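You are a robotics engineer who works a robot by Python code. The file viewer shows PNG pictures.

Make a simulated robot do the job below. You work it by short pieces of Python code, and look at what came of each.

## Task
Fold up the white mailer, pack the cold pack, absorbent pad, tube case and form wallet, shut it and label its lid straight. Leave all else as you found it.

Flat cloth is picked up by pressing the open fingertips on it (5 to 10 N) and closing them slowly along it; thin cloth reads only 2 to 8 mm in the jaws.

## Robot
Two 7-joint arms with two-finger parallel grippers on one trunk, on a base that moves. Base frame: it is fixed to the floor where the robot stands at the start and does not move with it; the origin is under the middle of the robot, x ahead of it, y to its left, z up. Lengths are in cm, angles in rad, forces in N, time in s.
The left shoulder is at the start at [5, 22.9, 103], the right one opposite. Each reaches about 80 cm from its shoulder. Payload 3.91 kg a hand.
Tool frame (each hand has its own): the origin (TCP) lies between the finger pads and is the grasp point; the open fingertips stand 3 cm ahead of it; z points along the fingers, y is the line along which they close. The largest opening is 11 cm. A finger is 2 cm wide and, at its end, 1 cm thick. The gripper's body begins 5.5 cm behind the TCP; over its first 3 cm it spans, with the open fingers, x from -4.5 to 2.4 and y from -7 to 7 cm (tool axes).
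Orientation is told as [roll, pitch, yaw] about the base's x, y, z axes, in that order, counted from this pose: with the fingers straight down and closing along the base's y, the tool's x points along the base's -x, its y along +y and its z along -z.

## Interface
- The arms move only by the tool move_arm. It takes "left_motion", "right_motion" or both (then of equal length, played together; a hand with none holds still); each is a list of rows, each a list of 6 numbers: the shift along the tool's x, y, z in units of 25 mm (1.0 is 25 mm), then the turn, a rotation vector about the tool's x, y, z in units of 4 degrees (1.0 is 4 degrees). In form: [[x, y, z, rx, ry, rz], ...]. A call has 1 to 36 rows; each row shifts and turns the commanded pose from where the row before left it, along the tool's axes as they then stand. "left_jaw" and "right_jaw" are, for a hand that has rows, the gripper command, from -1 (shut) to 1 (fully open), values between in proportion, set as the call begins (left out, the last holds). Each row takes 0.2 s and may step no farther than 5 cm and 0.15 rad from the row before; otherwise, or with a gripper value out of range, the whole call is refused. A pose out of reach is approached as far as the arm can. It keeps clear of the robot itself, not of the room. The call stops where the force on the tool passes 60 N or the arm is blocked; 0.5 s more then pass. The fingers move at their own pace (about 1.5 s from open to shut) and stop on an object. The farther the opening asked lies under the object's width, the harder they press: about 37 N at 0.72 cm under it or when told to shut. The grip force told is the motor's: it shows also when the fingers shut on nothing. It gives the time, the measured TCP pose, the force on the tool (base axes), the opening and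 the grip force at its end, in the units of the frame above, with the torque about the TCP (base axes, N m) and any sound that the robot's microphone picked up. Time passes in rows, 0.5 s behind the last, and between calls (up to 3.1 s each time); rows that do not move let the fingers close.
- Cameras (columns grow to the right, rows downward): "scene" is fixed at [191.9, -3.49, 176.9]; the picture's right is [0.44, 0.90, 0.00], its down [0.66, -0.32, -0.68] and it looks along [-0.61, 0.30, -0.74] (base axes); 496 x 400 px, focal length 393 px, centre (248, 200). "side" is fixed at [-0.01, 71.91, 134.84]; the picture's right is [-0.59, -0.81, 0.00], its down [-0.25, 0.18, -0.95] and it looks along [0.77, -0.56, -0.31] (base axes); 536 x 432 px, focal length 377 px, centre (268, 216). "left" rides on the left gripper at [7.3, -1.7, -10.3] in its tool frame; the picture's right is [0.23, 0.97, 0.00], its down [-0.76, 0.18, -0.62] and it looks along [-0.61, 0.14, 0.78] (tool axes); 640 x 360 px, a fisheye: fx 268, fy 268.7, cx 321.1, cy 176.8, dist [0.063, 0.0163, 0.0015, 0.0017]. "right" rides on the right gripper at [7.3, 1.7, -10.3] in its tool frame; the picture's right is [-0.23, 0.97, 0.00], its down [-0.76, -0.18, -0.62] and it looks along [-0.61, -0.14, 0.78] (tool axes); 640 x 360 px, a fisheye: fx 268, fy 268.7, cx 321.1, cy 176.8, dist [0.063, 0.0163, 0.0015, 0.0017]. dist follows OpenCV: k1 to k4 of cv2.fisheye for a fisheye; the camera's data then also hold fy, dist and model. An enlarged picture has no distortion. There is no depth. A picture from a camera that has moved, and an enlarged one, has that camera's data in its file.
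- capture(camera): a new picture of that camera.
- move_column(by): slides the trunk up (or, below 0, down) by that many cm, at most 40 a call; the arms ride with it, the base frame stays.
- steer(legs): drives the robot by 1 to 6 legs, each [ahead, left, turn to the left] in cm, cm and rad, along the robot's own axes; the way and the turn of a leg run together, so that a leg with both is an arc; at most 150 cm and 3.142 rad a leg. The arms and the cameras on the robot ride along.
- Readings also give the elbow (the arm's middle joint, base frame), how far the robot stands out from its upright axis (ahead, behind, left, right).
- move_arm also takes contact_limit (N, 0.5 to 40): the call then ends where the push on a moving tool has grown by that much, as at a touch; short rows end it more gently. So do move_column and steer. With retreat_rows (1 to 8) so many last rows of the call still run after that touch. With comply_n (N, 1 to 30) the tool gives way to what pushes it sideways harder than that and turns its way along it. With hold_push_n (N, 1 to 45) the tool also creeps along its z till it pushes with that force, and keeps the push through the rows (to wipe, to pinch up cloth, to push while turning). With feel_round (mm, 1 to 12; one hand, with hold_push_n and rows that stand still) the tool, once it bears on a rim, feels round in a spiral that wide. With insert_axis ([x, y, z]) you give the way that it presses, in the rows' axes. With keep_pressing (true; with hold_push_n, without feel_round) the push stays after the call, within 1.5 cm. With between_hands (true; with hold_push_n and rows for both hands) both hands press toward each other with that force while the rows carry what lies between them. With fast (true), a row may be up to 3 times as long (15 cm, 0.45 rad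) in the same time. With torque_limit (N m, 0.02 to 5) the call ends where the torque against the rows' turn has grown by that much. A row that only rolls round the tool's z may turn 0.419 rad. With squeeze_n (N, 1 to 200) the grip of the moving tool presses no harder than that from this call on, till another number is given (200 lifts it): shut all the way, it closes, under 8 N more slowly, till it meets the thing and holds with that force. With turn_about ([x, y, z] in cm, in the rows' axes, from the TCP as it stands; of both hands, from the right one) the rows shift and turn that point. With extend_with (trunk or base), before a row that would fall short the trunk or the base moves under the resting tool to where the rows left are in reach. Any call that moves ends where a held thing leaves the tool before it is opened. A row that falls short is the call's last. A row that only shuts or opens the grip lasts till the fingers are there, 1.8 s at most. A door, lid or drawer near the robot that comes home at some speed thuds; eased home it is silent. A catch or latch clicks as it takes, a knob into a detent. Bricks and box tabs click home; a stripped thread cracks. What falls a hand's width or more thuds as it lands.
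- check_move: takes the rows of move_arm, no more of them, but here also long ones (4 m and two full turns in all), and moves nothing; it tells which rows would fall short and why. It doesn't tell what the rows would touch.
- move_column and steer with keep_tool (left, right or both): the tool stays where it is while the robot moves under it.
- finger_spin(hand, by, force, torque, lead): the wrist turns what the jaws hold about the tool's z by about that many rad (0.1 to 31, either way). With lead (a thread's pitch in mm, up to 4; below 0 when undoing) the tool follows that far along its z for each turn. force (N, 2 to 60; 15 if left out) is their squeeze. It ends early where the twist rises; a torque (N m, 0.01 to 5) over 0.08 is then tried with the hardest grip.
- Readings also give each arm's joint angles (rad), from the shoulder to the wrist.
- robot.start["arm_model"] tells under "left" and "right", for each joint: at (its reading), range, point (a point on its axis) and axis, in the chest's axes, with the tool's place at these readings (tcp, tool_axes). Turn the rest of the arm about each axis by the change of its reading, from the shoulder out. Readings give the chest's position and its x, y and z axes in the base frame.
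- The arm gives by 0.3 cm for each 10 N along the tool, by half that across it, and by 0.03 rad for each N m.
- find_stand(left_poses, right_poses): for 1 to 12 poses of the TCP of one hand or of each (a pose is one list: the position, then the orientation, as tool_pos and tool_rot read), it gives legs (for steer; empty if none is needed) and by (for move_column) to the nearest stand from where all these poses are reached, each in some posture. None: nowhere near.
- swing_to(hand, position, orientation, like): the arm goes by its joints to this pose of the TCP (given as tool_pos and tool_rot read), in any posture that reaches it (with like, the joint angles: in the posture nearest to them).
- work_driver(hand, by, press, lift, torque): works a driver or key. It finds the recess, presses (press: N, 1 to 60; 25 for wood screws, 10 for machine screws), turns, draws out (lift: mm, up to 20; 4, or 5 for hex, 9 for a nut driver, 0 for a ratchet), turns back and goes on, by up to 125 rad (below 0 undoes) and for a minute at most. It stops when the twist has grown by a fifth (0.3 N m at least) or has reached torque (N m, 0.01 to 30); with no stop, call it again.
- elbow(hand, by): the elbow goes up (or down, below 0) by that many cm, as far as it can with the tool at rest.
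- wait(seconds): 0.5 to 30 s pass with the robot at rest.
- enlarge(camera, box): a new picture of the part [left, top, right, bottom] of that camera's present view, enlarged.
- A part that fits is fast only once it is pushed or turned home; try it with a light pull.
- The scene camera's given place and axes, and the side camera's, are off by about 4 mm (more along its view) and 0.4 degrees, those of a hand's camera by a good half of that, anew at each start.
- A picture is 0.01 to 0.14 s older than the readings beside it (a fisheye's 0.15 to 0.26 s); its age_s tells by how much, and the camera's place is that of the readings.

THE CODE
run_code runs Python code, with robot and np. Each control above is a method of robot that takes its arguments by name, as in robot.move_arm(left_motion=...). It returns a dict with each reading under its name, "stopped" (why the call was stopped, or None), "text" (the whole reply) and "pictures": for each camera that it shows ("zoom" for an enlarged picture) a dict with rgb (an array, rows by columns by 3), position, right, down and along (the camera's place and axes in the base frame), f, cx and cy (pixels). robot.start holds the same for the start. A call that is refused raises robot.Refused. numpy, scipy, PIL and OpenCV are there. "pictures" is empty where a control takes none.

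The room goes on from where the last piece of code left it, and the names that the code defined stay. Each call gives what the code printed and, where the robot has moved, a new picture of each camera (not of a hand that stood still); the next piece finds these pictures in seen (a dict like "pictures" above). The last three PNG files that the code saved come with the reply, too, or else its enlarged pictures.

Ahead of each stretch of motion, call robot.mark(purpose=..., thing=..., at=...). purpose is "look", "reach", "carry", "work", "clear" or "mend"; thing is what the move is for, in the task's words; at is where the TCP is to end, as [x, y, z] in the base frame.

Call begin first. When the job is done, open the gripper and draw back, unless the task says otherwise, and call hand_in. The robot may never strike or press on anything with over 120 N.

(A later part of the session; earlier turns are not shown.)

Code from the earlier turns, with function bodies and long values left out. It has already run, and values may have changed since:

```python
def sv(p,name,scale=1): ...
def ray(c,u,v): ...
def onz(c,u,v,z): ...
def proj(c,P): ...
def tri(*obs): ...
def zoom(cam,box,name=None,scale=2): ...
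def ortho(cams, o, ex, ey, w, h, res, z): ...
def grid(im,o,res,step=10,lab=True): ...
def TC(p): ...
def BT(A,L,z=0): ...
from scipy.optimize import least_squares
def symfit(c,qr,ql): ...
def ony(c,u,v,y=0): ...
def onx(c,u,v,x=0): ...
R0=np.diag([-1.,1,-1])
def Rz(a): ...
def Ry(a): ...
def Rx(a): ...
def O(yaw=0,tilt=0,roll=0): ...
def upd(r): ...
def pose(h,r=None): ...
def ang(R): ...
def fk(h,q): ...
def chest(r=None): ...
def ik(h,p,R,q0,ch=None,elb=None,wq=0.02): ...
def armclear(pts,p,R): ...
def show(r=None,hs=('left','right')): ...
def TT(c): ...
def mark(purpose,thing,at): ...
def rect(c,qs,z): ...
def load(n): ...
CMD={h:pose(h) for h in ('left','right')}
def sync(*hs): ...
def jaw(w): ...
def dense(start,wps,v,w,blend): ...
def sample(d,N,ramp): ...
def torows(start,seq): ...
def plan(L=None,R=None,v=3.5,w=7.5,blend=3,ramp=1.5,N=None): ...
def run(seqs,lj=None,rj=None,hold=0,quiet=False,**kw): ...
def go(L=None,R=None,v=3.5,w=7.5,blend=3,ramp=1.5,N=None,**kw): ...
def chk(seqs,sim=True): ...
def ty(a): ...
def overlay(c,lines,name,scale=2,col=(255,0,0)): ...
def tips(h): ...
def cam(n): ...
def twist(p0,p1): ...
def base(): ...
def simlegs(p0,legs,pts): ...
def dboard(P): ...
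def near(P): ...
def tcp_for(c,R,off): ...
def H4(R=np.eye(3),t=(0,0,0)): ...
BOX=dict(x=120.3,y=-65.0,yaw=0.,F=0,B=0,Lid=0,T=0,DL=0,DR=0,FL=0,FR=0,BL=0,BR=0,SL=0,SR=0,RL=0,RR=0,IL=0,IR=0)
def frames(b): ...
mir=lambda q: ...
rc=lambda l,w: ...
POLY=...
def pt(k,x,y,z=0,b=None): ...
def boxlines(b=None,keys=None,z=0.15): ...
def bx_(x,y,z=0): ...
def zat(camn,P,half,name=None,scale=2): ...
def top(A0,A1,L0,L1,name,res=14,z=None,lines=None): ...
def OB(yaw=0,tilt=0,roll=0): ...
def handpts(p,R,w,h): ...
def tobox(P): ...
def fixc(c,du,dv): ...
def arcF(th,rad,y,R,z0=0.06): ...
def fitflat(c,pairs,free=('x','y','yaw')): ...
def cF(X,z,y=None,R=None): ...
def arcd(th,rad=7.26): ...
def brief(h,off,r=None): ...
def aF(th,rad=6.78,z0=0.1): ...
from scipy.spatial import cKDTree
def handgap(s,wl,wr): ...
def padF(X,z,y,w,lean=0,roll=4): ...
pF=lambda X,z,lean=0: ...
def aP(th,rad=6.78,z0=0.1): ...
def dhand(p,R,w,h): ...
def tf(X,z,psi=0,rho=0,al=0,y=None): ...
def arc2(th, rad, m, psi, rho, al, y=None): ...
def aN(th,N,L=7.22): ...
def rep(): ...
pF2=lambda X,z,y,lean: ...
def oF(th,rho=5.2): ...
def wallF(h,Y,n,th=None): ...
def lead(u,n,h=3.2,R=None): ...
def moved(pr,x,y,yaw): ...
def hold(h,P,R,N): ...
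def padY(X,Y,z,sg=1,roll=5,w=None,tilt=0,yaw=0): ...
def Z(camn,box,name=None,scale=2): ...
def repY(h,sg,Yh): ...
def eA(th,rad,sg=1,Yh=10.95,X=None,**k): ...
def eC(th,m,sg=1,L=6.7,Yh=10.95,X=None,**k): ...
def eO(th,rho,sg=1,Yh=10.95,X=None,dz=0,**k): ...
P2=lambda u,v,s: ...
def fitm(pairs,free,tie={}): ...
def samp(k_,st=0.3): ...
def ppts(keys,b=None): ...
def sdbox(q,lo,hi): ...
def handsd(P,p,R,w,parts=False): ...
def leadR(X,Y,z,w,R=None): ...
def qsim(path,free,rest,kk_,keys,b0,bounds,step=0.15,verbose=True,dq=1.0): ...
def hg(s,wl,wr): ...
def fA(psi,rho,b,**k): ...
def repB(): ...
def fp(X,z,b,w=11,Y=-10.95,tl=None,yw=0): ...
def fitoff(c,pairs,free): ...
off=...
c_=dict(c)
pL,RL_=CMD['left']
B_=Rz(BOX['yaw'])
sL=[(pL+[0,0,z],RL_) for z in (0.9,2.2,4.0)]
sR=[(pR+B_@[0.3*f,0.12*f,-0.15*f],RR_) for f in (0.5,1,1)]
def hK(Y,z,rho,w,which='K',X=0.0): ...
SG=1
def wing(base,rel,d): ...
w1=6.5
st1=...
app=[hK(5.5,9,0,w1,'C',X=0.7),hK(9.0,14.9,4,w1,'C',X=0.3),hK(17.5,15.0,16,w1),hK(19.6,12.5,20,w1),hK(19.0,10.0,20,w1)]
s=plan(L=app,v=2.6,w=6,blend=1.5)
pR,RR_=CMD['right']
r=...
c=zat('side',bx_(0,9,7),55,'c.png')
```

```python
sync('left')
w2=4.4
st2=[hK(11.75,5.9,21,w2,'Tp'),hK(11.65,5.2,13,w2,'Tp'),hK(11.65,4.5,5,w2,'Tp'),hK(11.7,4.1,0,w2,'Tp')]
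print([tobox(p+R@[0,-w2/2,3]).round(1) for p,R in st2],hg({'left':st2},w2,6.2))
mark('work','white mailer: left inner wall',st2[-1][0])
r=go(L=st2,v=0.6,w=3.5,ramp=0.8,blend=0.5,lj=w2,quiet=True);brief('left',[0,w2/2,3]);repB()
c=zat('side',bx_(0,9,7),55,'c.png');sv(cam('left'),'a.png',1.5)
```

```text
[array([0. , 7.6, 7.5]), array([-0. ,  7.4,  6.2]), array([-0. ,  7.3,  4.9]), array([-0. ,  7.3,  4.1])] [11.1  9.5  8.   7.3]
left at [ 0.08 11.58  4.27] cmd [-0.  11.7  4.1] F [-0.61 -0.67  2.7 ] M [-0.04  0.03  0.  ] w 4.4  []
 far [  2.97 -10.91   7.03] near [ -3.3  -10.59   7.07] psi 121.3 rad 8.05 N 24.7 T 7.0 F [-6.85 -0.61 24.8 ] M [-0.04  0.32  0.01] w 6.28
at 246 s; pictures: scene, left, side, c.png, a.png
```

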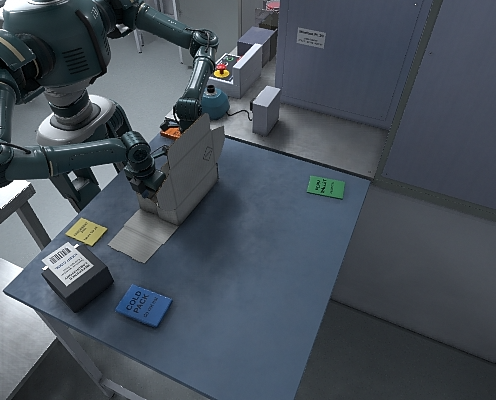

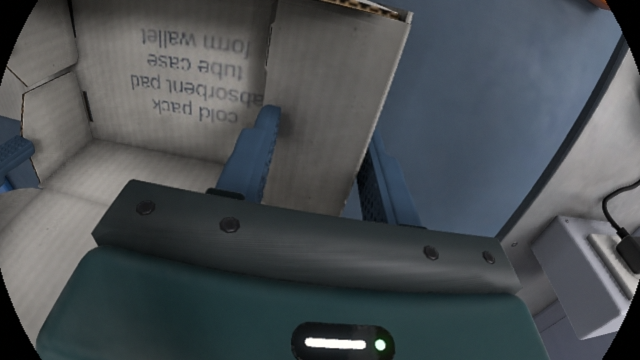

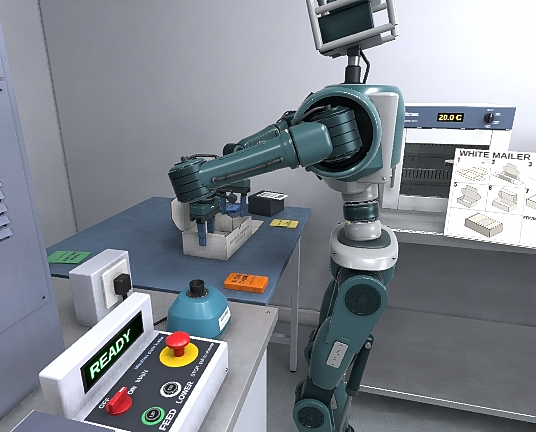

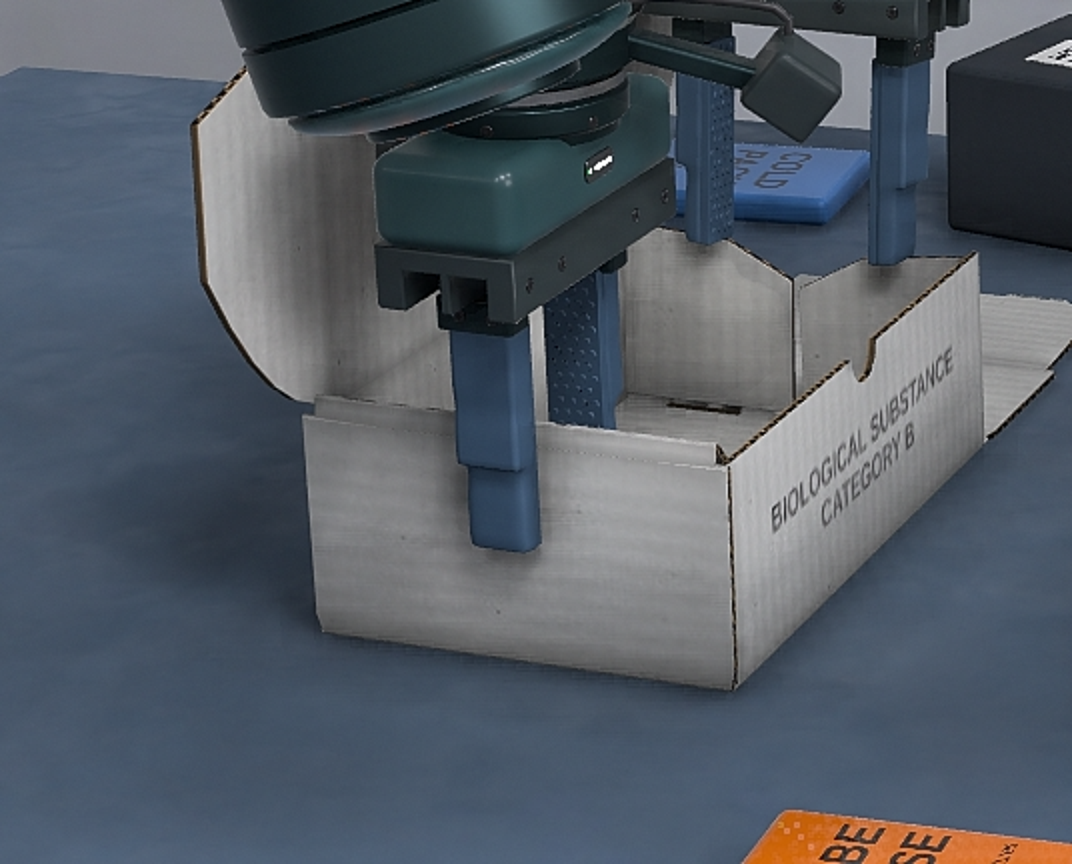

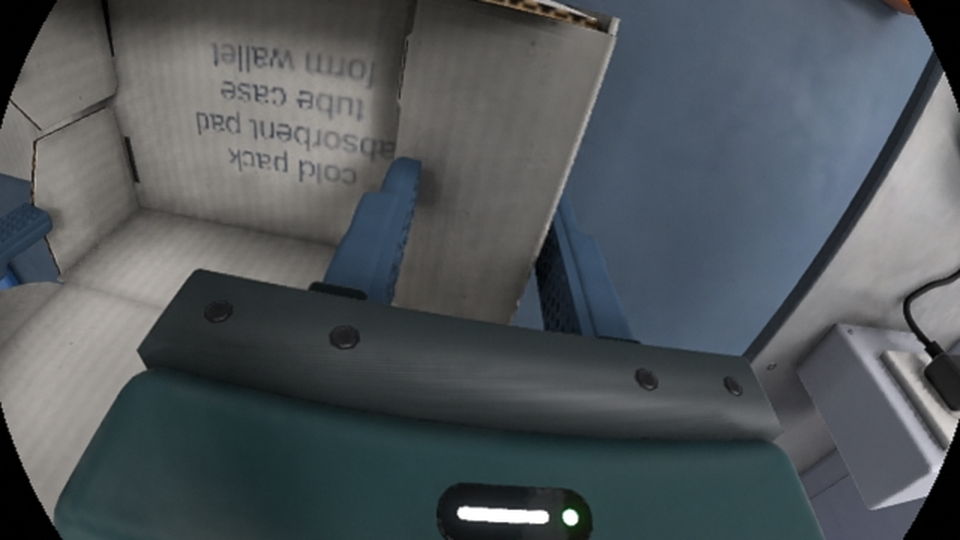

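```python
seq=[hK(10.5,3.8,0,1,'C'),hK(11.05,3.4,0,1,'C'),hK(11.05,3.0,0,1,'C'),hK(11.05,2.8,0,1,'C')]
mark('work','white mailer: left inner wall',seq[-1][0])
r=run({'left':seq},lj=0,hold=1,quiet=True);brief('left',[0,0,3]);repB();print(r['left_grip_force'],[l for l in r['text'].split('\n') if not l.startswith(('left_','right_','chest','trunk','robot','stands','time'))])
c=zat('side',bx_(0,11,6),45,'c.png');sv(cam('left'),'a.png',1.5)
```

```text
left at [-0.08 10.83  3.64] cmd [-0.   11.05  2.8 ] F [-1.29  0.44 18.2 ] M [-0.12  0.12  0.17] w 1.23  []
 far [  2.98 -10.92   7.04] near [ -3.25 -10.6    7.07] psi 121.2 rad 8.06 N 23.3 T 8.4 F [-4.93 -0.52 24.3 ] M [-0.03  0.43 -0.03] w 6.24 
37.2 ["left joints allow a turn about the tool's z of: [1.047, -5.411]", 'stops so far: 2']
at 248 s; pictures: scene, left, side, c.png, a.png
```

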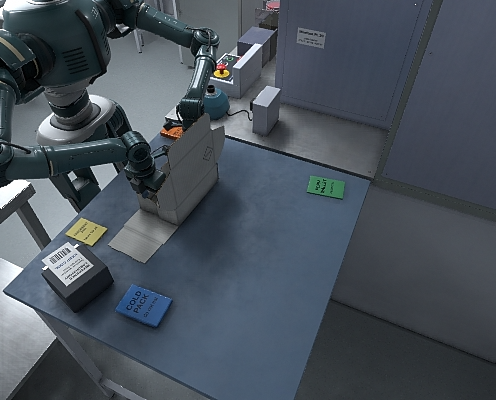

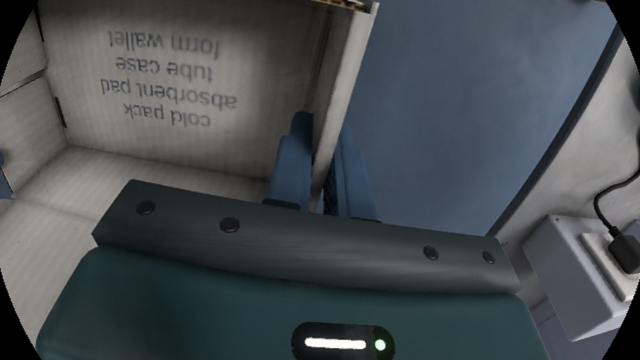

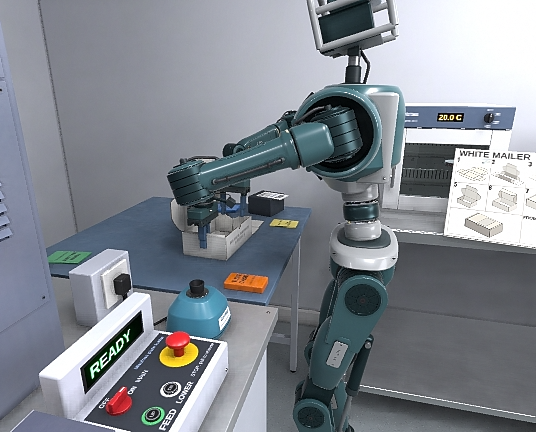

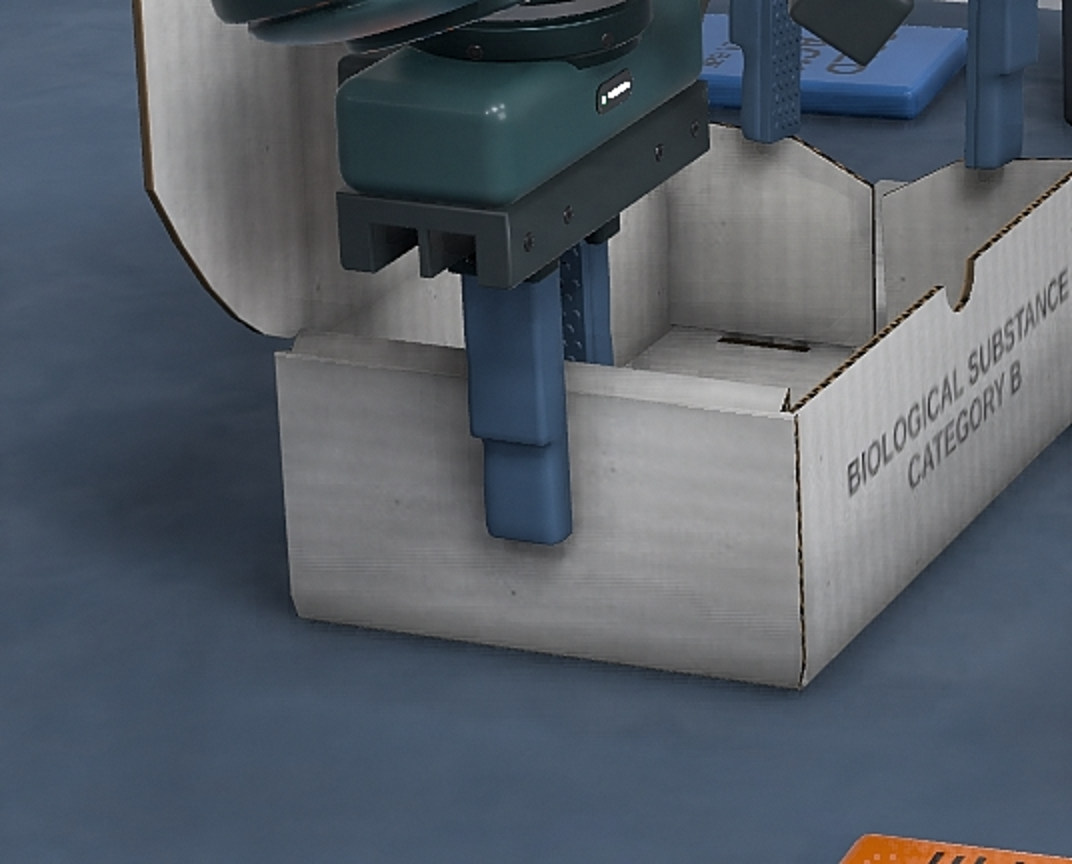

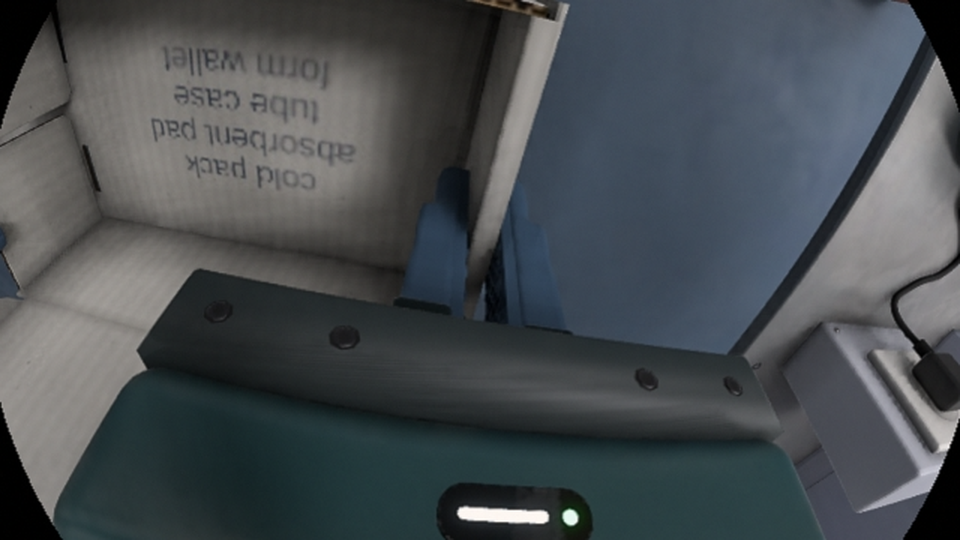

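```python
def snd(r): return [l for l in r['text'].split('\n') if not l.startswith(('left','right','chest','trunk','robot','stands','time','stops'))]
seq=[hK(11.05,z,0,1,'C') for z in (2.5,2.2,1.95,1.75)]
mark('work','white mailer: left inner wall',seq[-1][0])
r=run({'left':seq},hold=1,quiet=True);brief('left',[0,0,3]);repB();print(r['left_grip_force'],snd(r))
c=zat('side',bx_(0,11,6),45,'c.png');sv(cam('left'),'a.png',1.5)
```

```text
left at [-0.14 10.9   3.47] cmd [-0.   11.05  1.75] F [-7.24  7.06 37.8 ] M [0.24 0.18 0.16] w 0.83  []
 far [  2.98 -10.92   7.06] near [ -3.25 -10.6    7.07] psi 121.1 rad 8.07 N 19.1 T 9.8 F [-1.53 -0.75 21.4 ] M [-0.    0.46 -0.01] w 6.24 
36.6 []
at 249 s; pictures: scene, side, c.png, a.png
```

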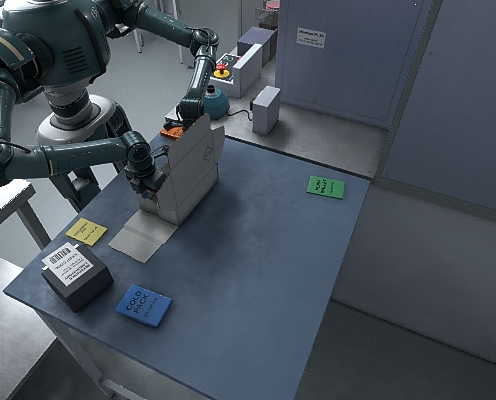

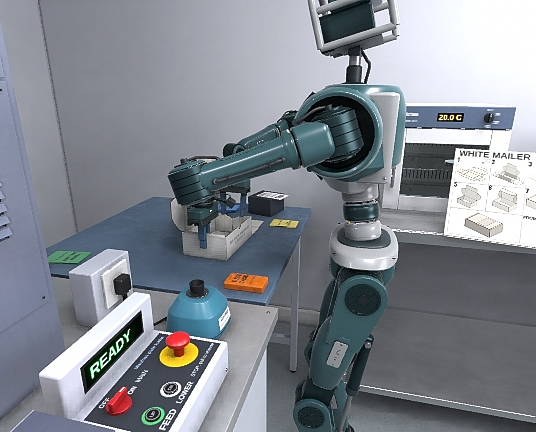

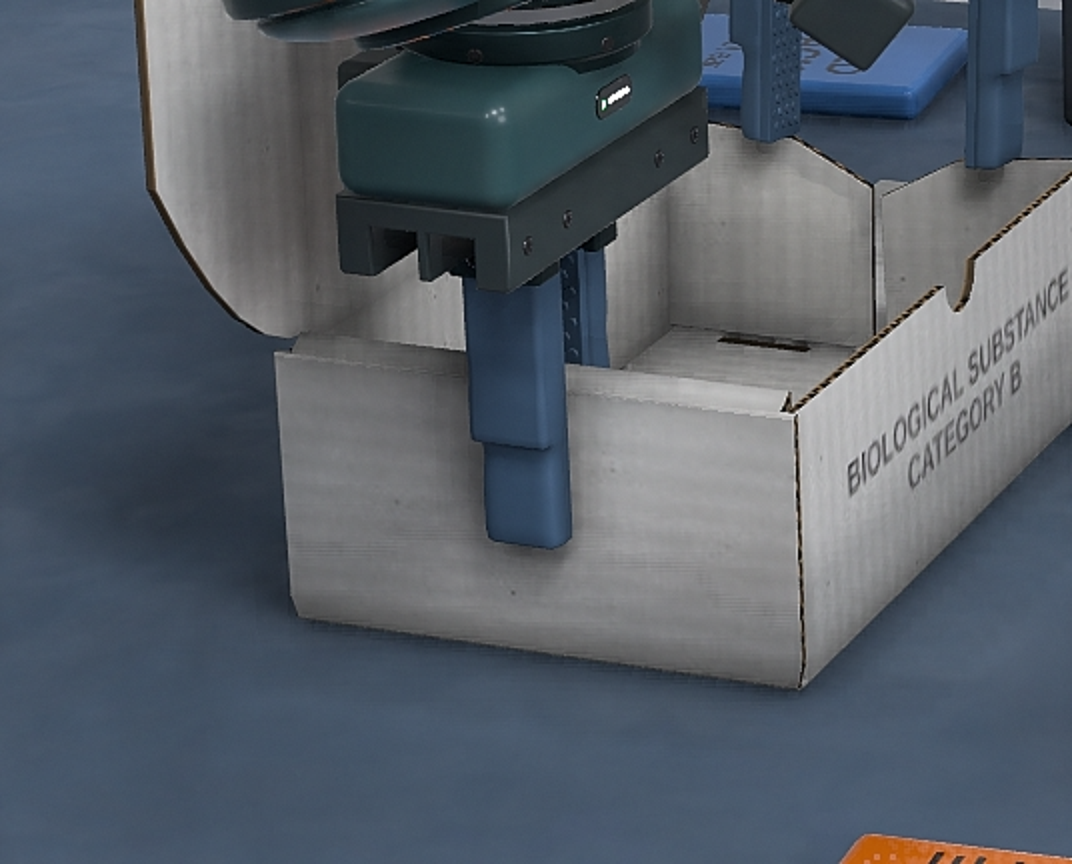

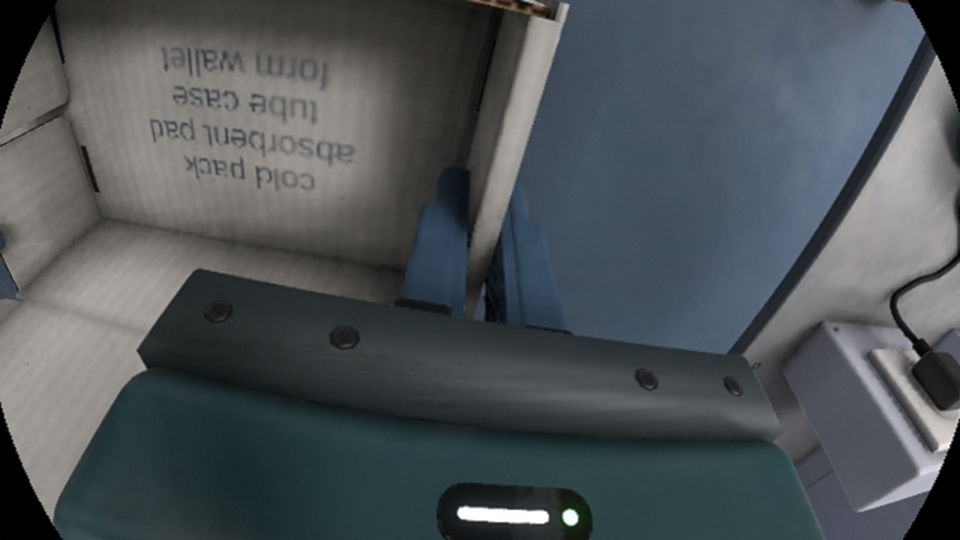

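```python
BOX.update(SL=90,RL=60,IL=120,FL=90,BL=90)
a=Z('left',[290,0,400,62],'a.png')
b=Z('left',[270,10,370,120],'b.png')
c=zat('side',bx_(-6,11,7),22,'c.png')
```

```text
at 249 s; pictures: a.png, b.png, c.png
```

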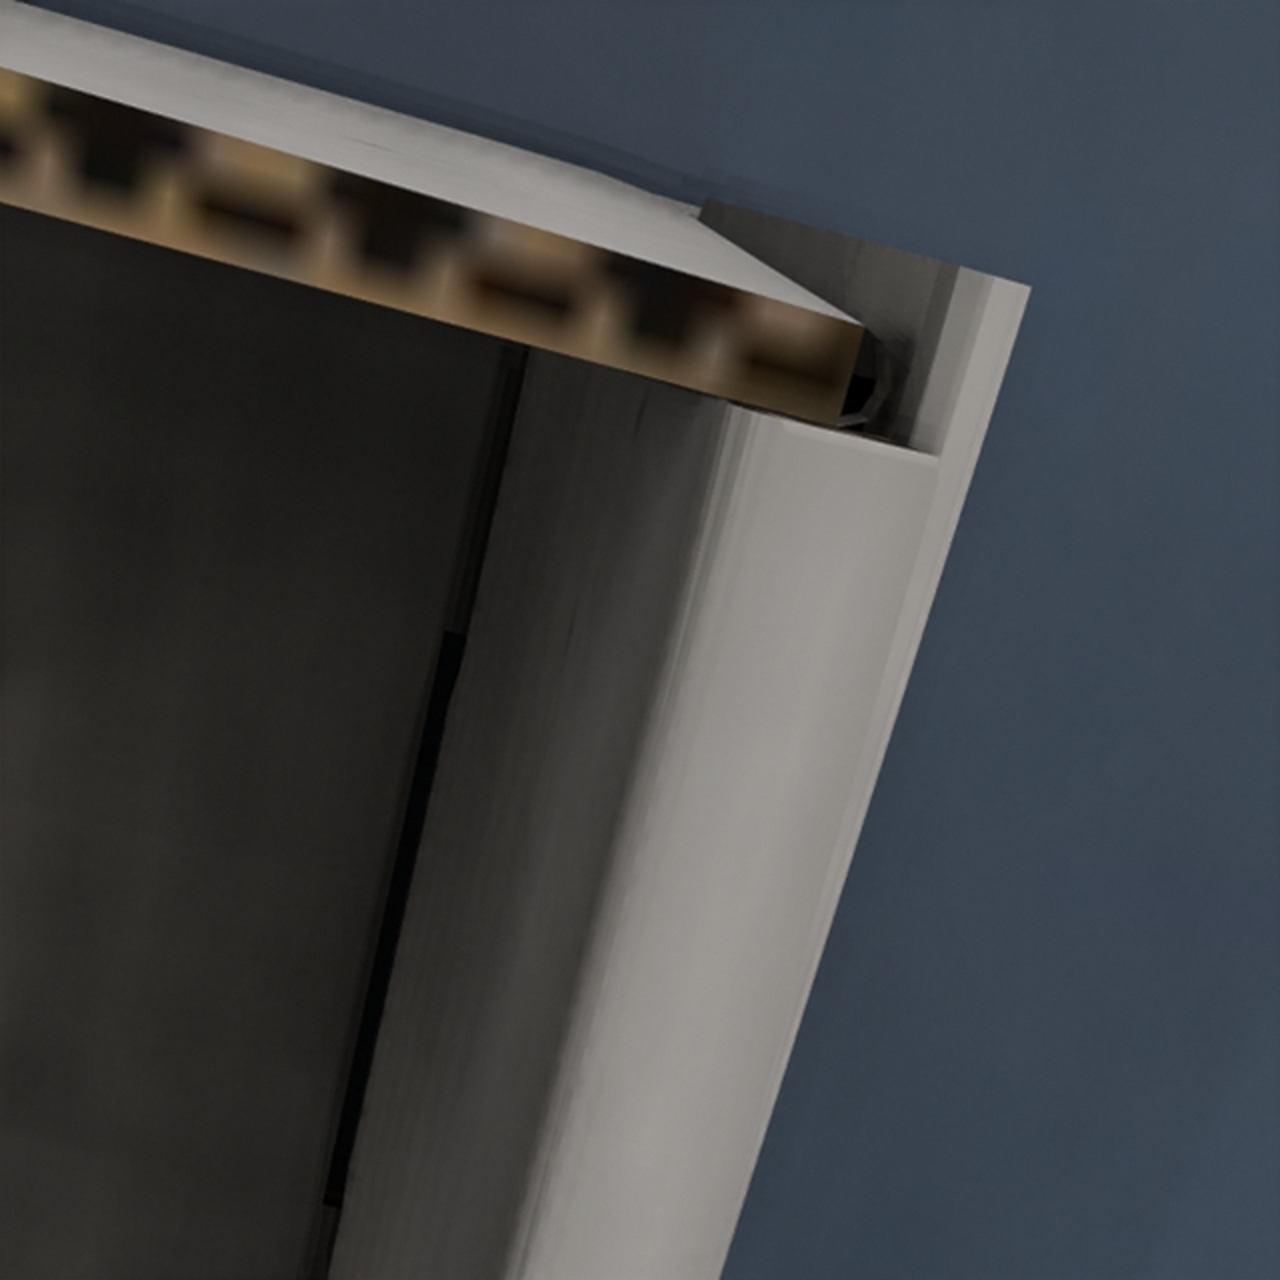

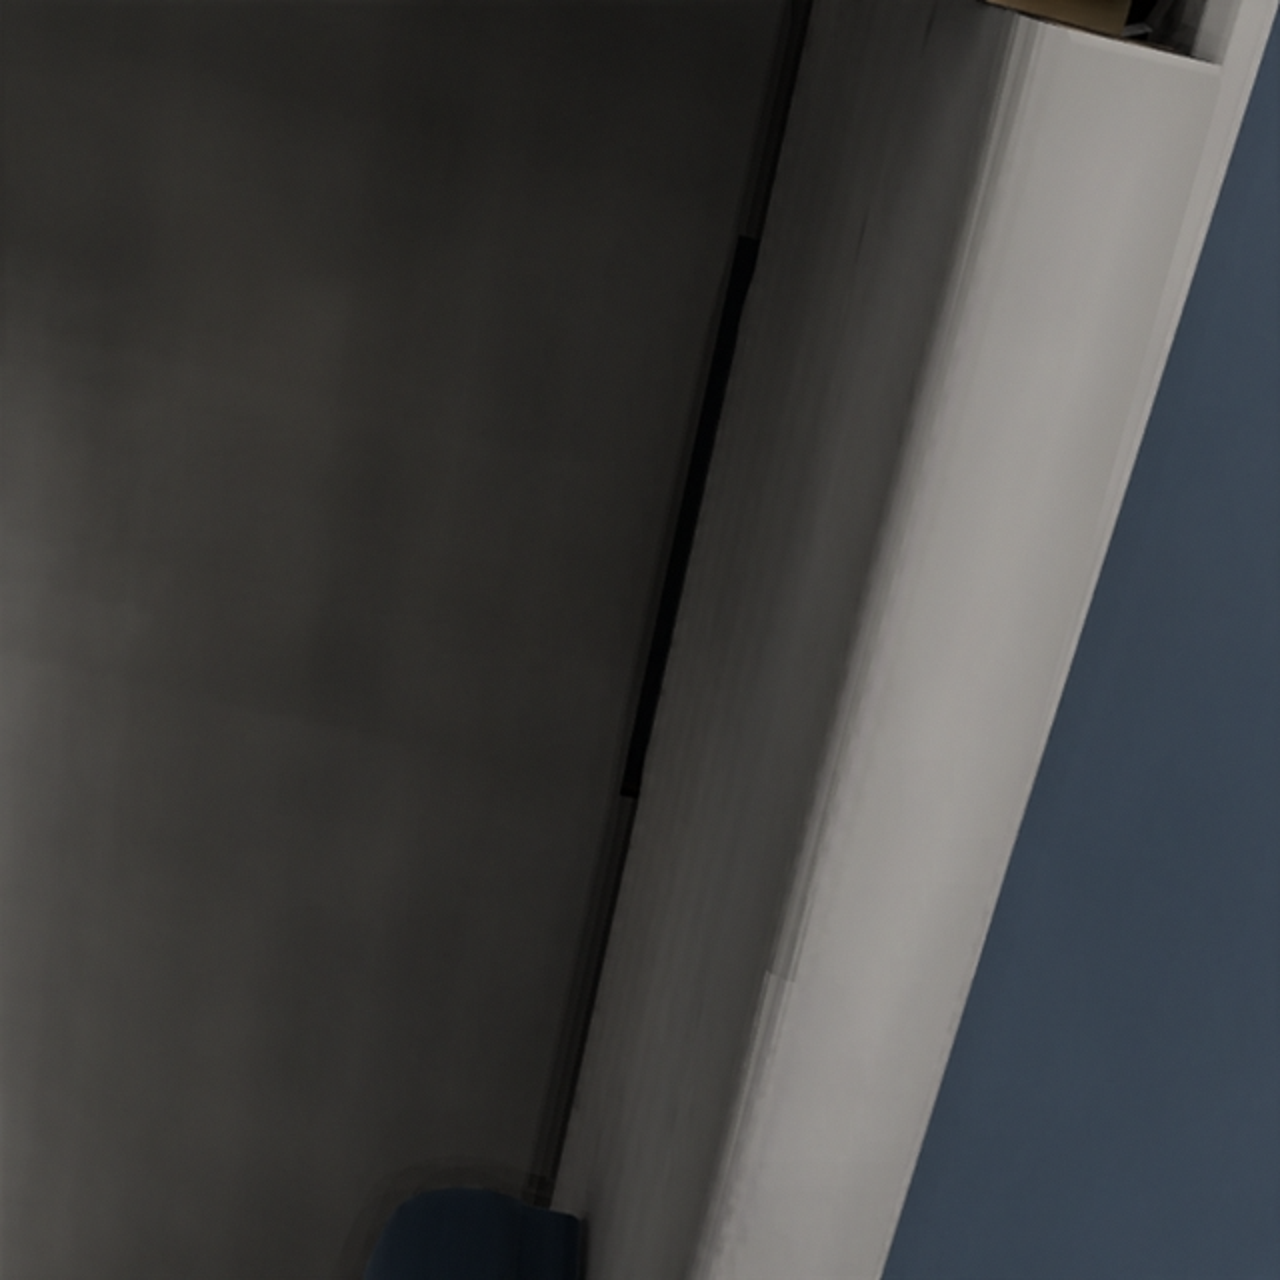

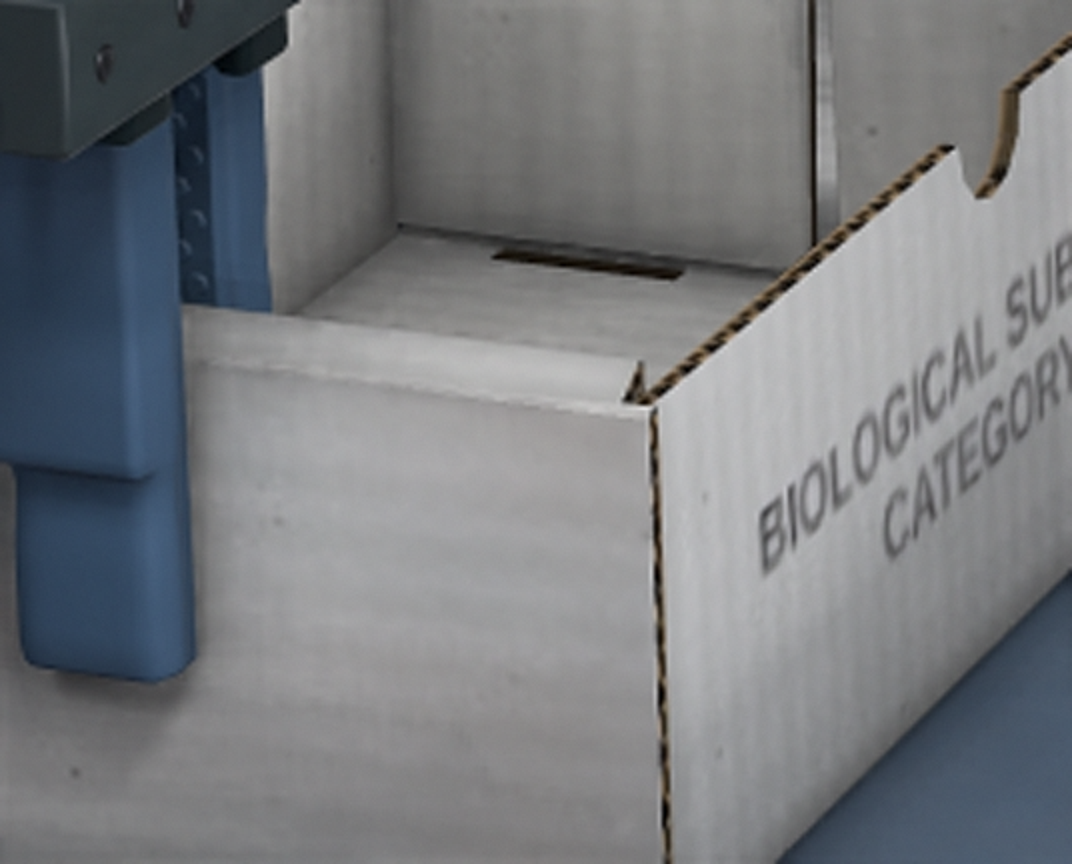

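```python
def hE(z,t=29,X=-3.0,Y=11.0):
    R=Rz(BOX['yaw'])@Ry(-t)@R0;return (tcp_for(bx_(X,SG*Y,z),R,[2.4,0,-5.5]),R)
p,R=hE(7.6);print(tobox(p+R@[0,0,3]),hg({'left':[(p,R)]},1,6.2),cKDTree(ppts(['F','Lid','DL','B','floor'])).query(dhand(p,R,1,'left'))[0].min())
mark('work','white mailer: left inner wall',hE(8.7)[0])
r=run({'left':[hK(11.05,2.6,0,1,'C'),hK(11.05,3.3,0,1,'C')]},quiet=True);brief('left',[0,0,3])
s=plan(L=[hE(8.7,Y=11.05)],v=1.0,w=5.5,ramp=1);chk(s,False)
r=run(s,lj=1.6,quiet=True);brief('left',[2.4,0,-5.5]);repB();print(snd(r))
c=zat('side',bx_(0,11,6),50,'c.png')
```

```text
[ 3.22 11.    1.33] [10.8] 0.7023067153059103
left at [-0.14 10.91  3.47] cmd [-0.   11.05  3.3 ] F [-1.24  1.02  1.6 ] M [ 0.1  -0.1   0.21] w 0.83  []
7 rows: every row is in reach
left at [-3.15 10.98  8.73] cmd [-3.   11.05  8.7 ] F [-0.42 -0.93  1.2 ] M [-0.05  0.02  0.02] w 1.62  []
 far [  2.9  -10.83   6.9 ] near [ -3.33 -10.51   6.93] psi 122.2 rad 7.98 N 24.8 T 8.4 F [-6.1   0.08 25.5 ] M [-0.01  0.36 -0.03] w 6.24 
[]
at 252 s; pictures: scene, left, side, c.png
```

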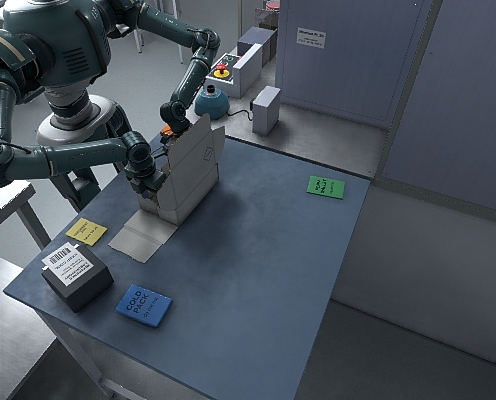

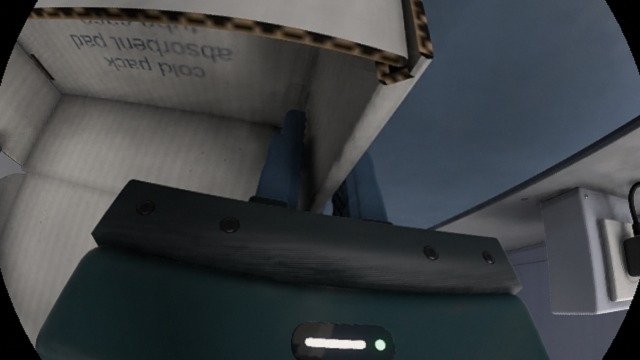

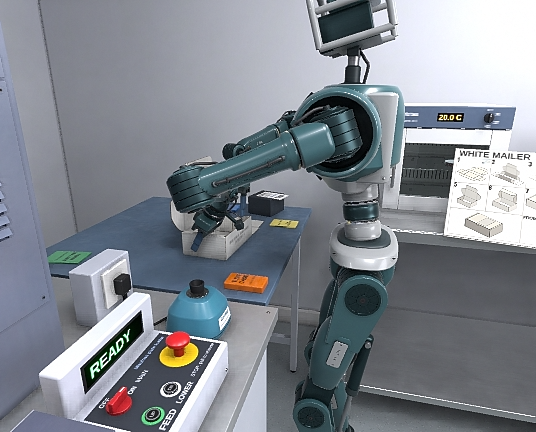

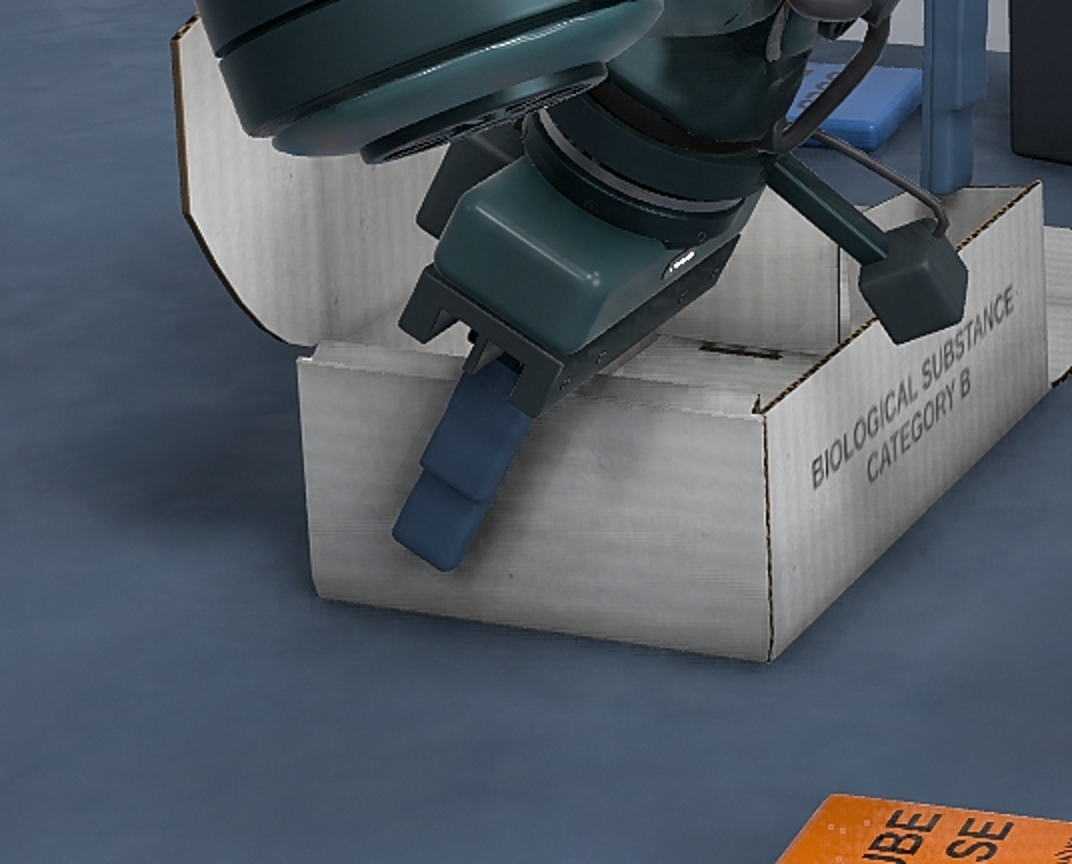

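```python
mark('work','white mailer: left inner wall',hE(7.6)[0])
r=run({'left':[hE(z,Y=11.05) for z in (8.25,7.8,7.35,6.95,6.65)]},quiet=True);brief('left',[2.4,0,-5.5]);print(snd(r))
c=zat('side',bx_(0,11,6),45,'c.png')
if r['left_ft_force'][2]>10:
    r=run({'left':[CMD['left']]},lj=0,hold=1,quiet=True);brief('left',[2.4,0,-5.5]);print(snd(r),r['left_grip_force'])
repB()
sv(cam('left'),'a.png',1.6)
```

```text
left at [-3.05 10.91  7.68] cmd [-3.   11.05  6.65] F [-2.15  2.66 18.3 ] M [-0.13  0.83 -0.19] w 1.61  []
[]
left at [-2.92 11.03  7.64] cmd [-3.   11.05  6.65] F [-2.62  4.23 20.5 ] M [0.12 0.83 0.08] w 0.84  []
[] 37.3
 far [  2.9  -10.83   6.91] near [ -3.33 -10.51   6.93] psi 122.1 rad 7.98 N 21.6 T 10.6 F [-2.54 -1.13 23.9 ] M [-0.03  0.38  0.01] w 6.24
at 254 s; pictures: scene, left, side, c.png, a.png
```

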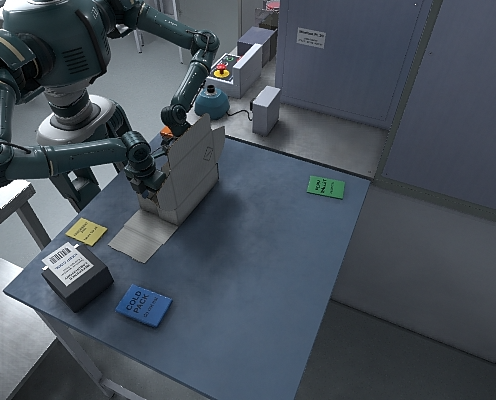

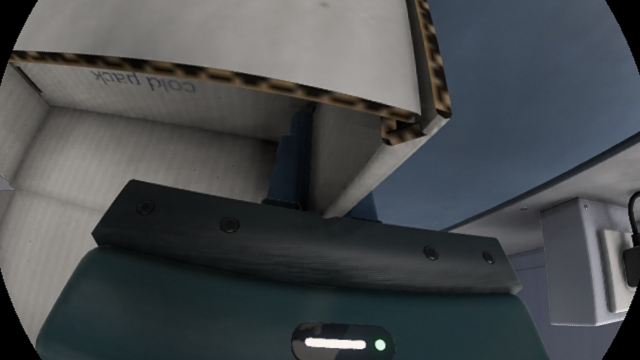

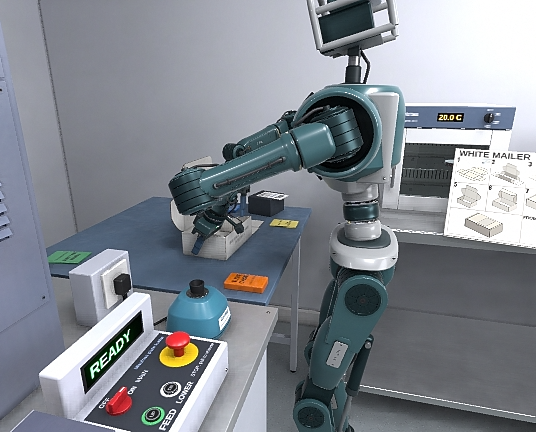

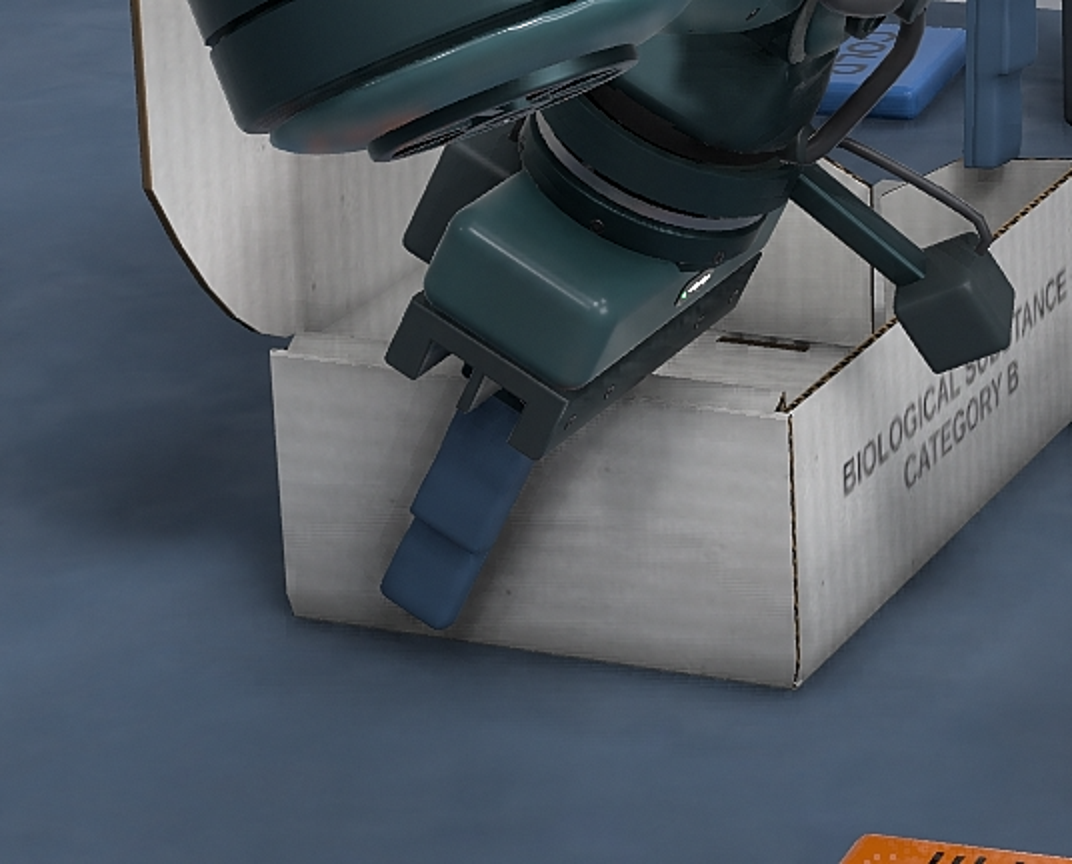

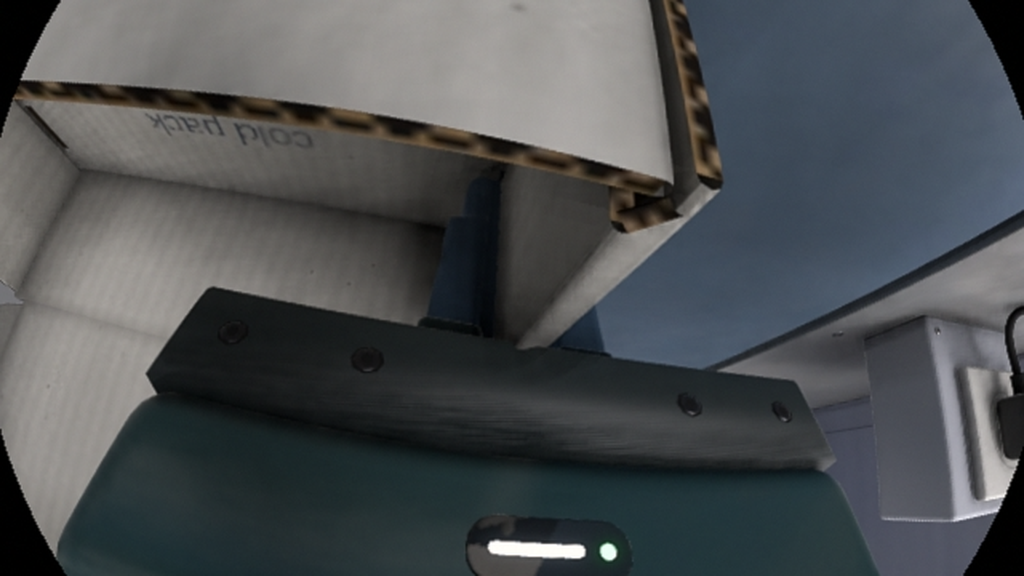

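```python
a=Z('left',[360,85,470,160],'a.png')
print(a['rgb'].shape,a.keys())
overlay(a,boxlines(dict(BOX,RL=55,IL=125),keys=['SL','RL','IL','F'],z=0),'b.png',scale=1)
```

```text
(1280, 1280, 3) dict_keys(['position', 'right', 'down', 'along', 'f', 'cx', 'cy', 'age_s', 'rgb'])
at 254 s; pictures: a.png, b.png
```

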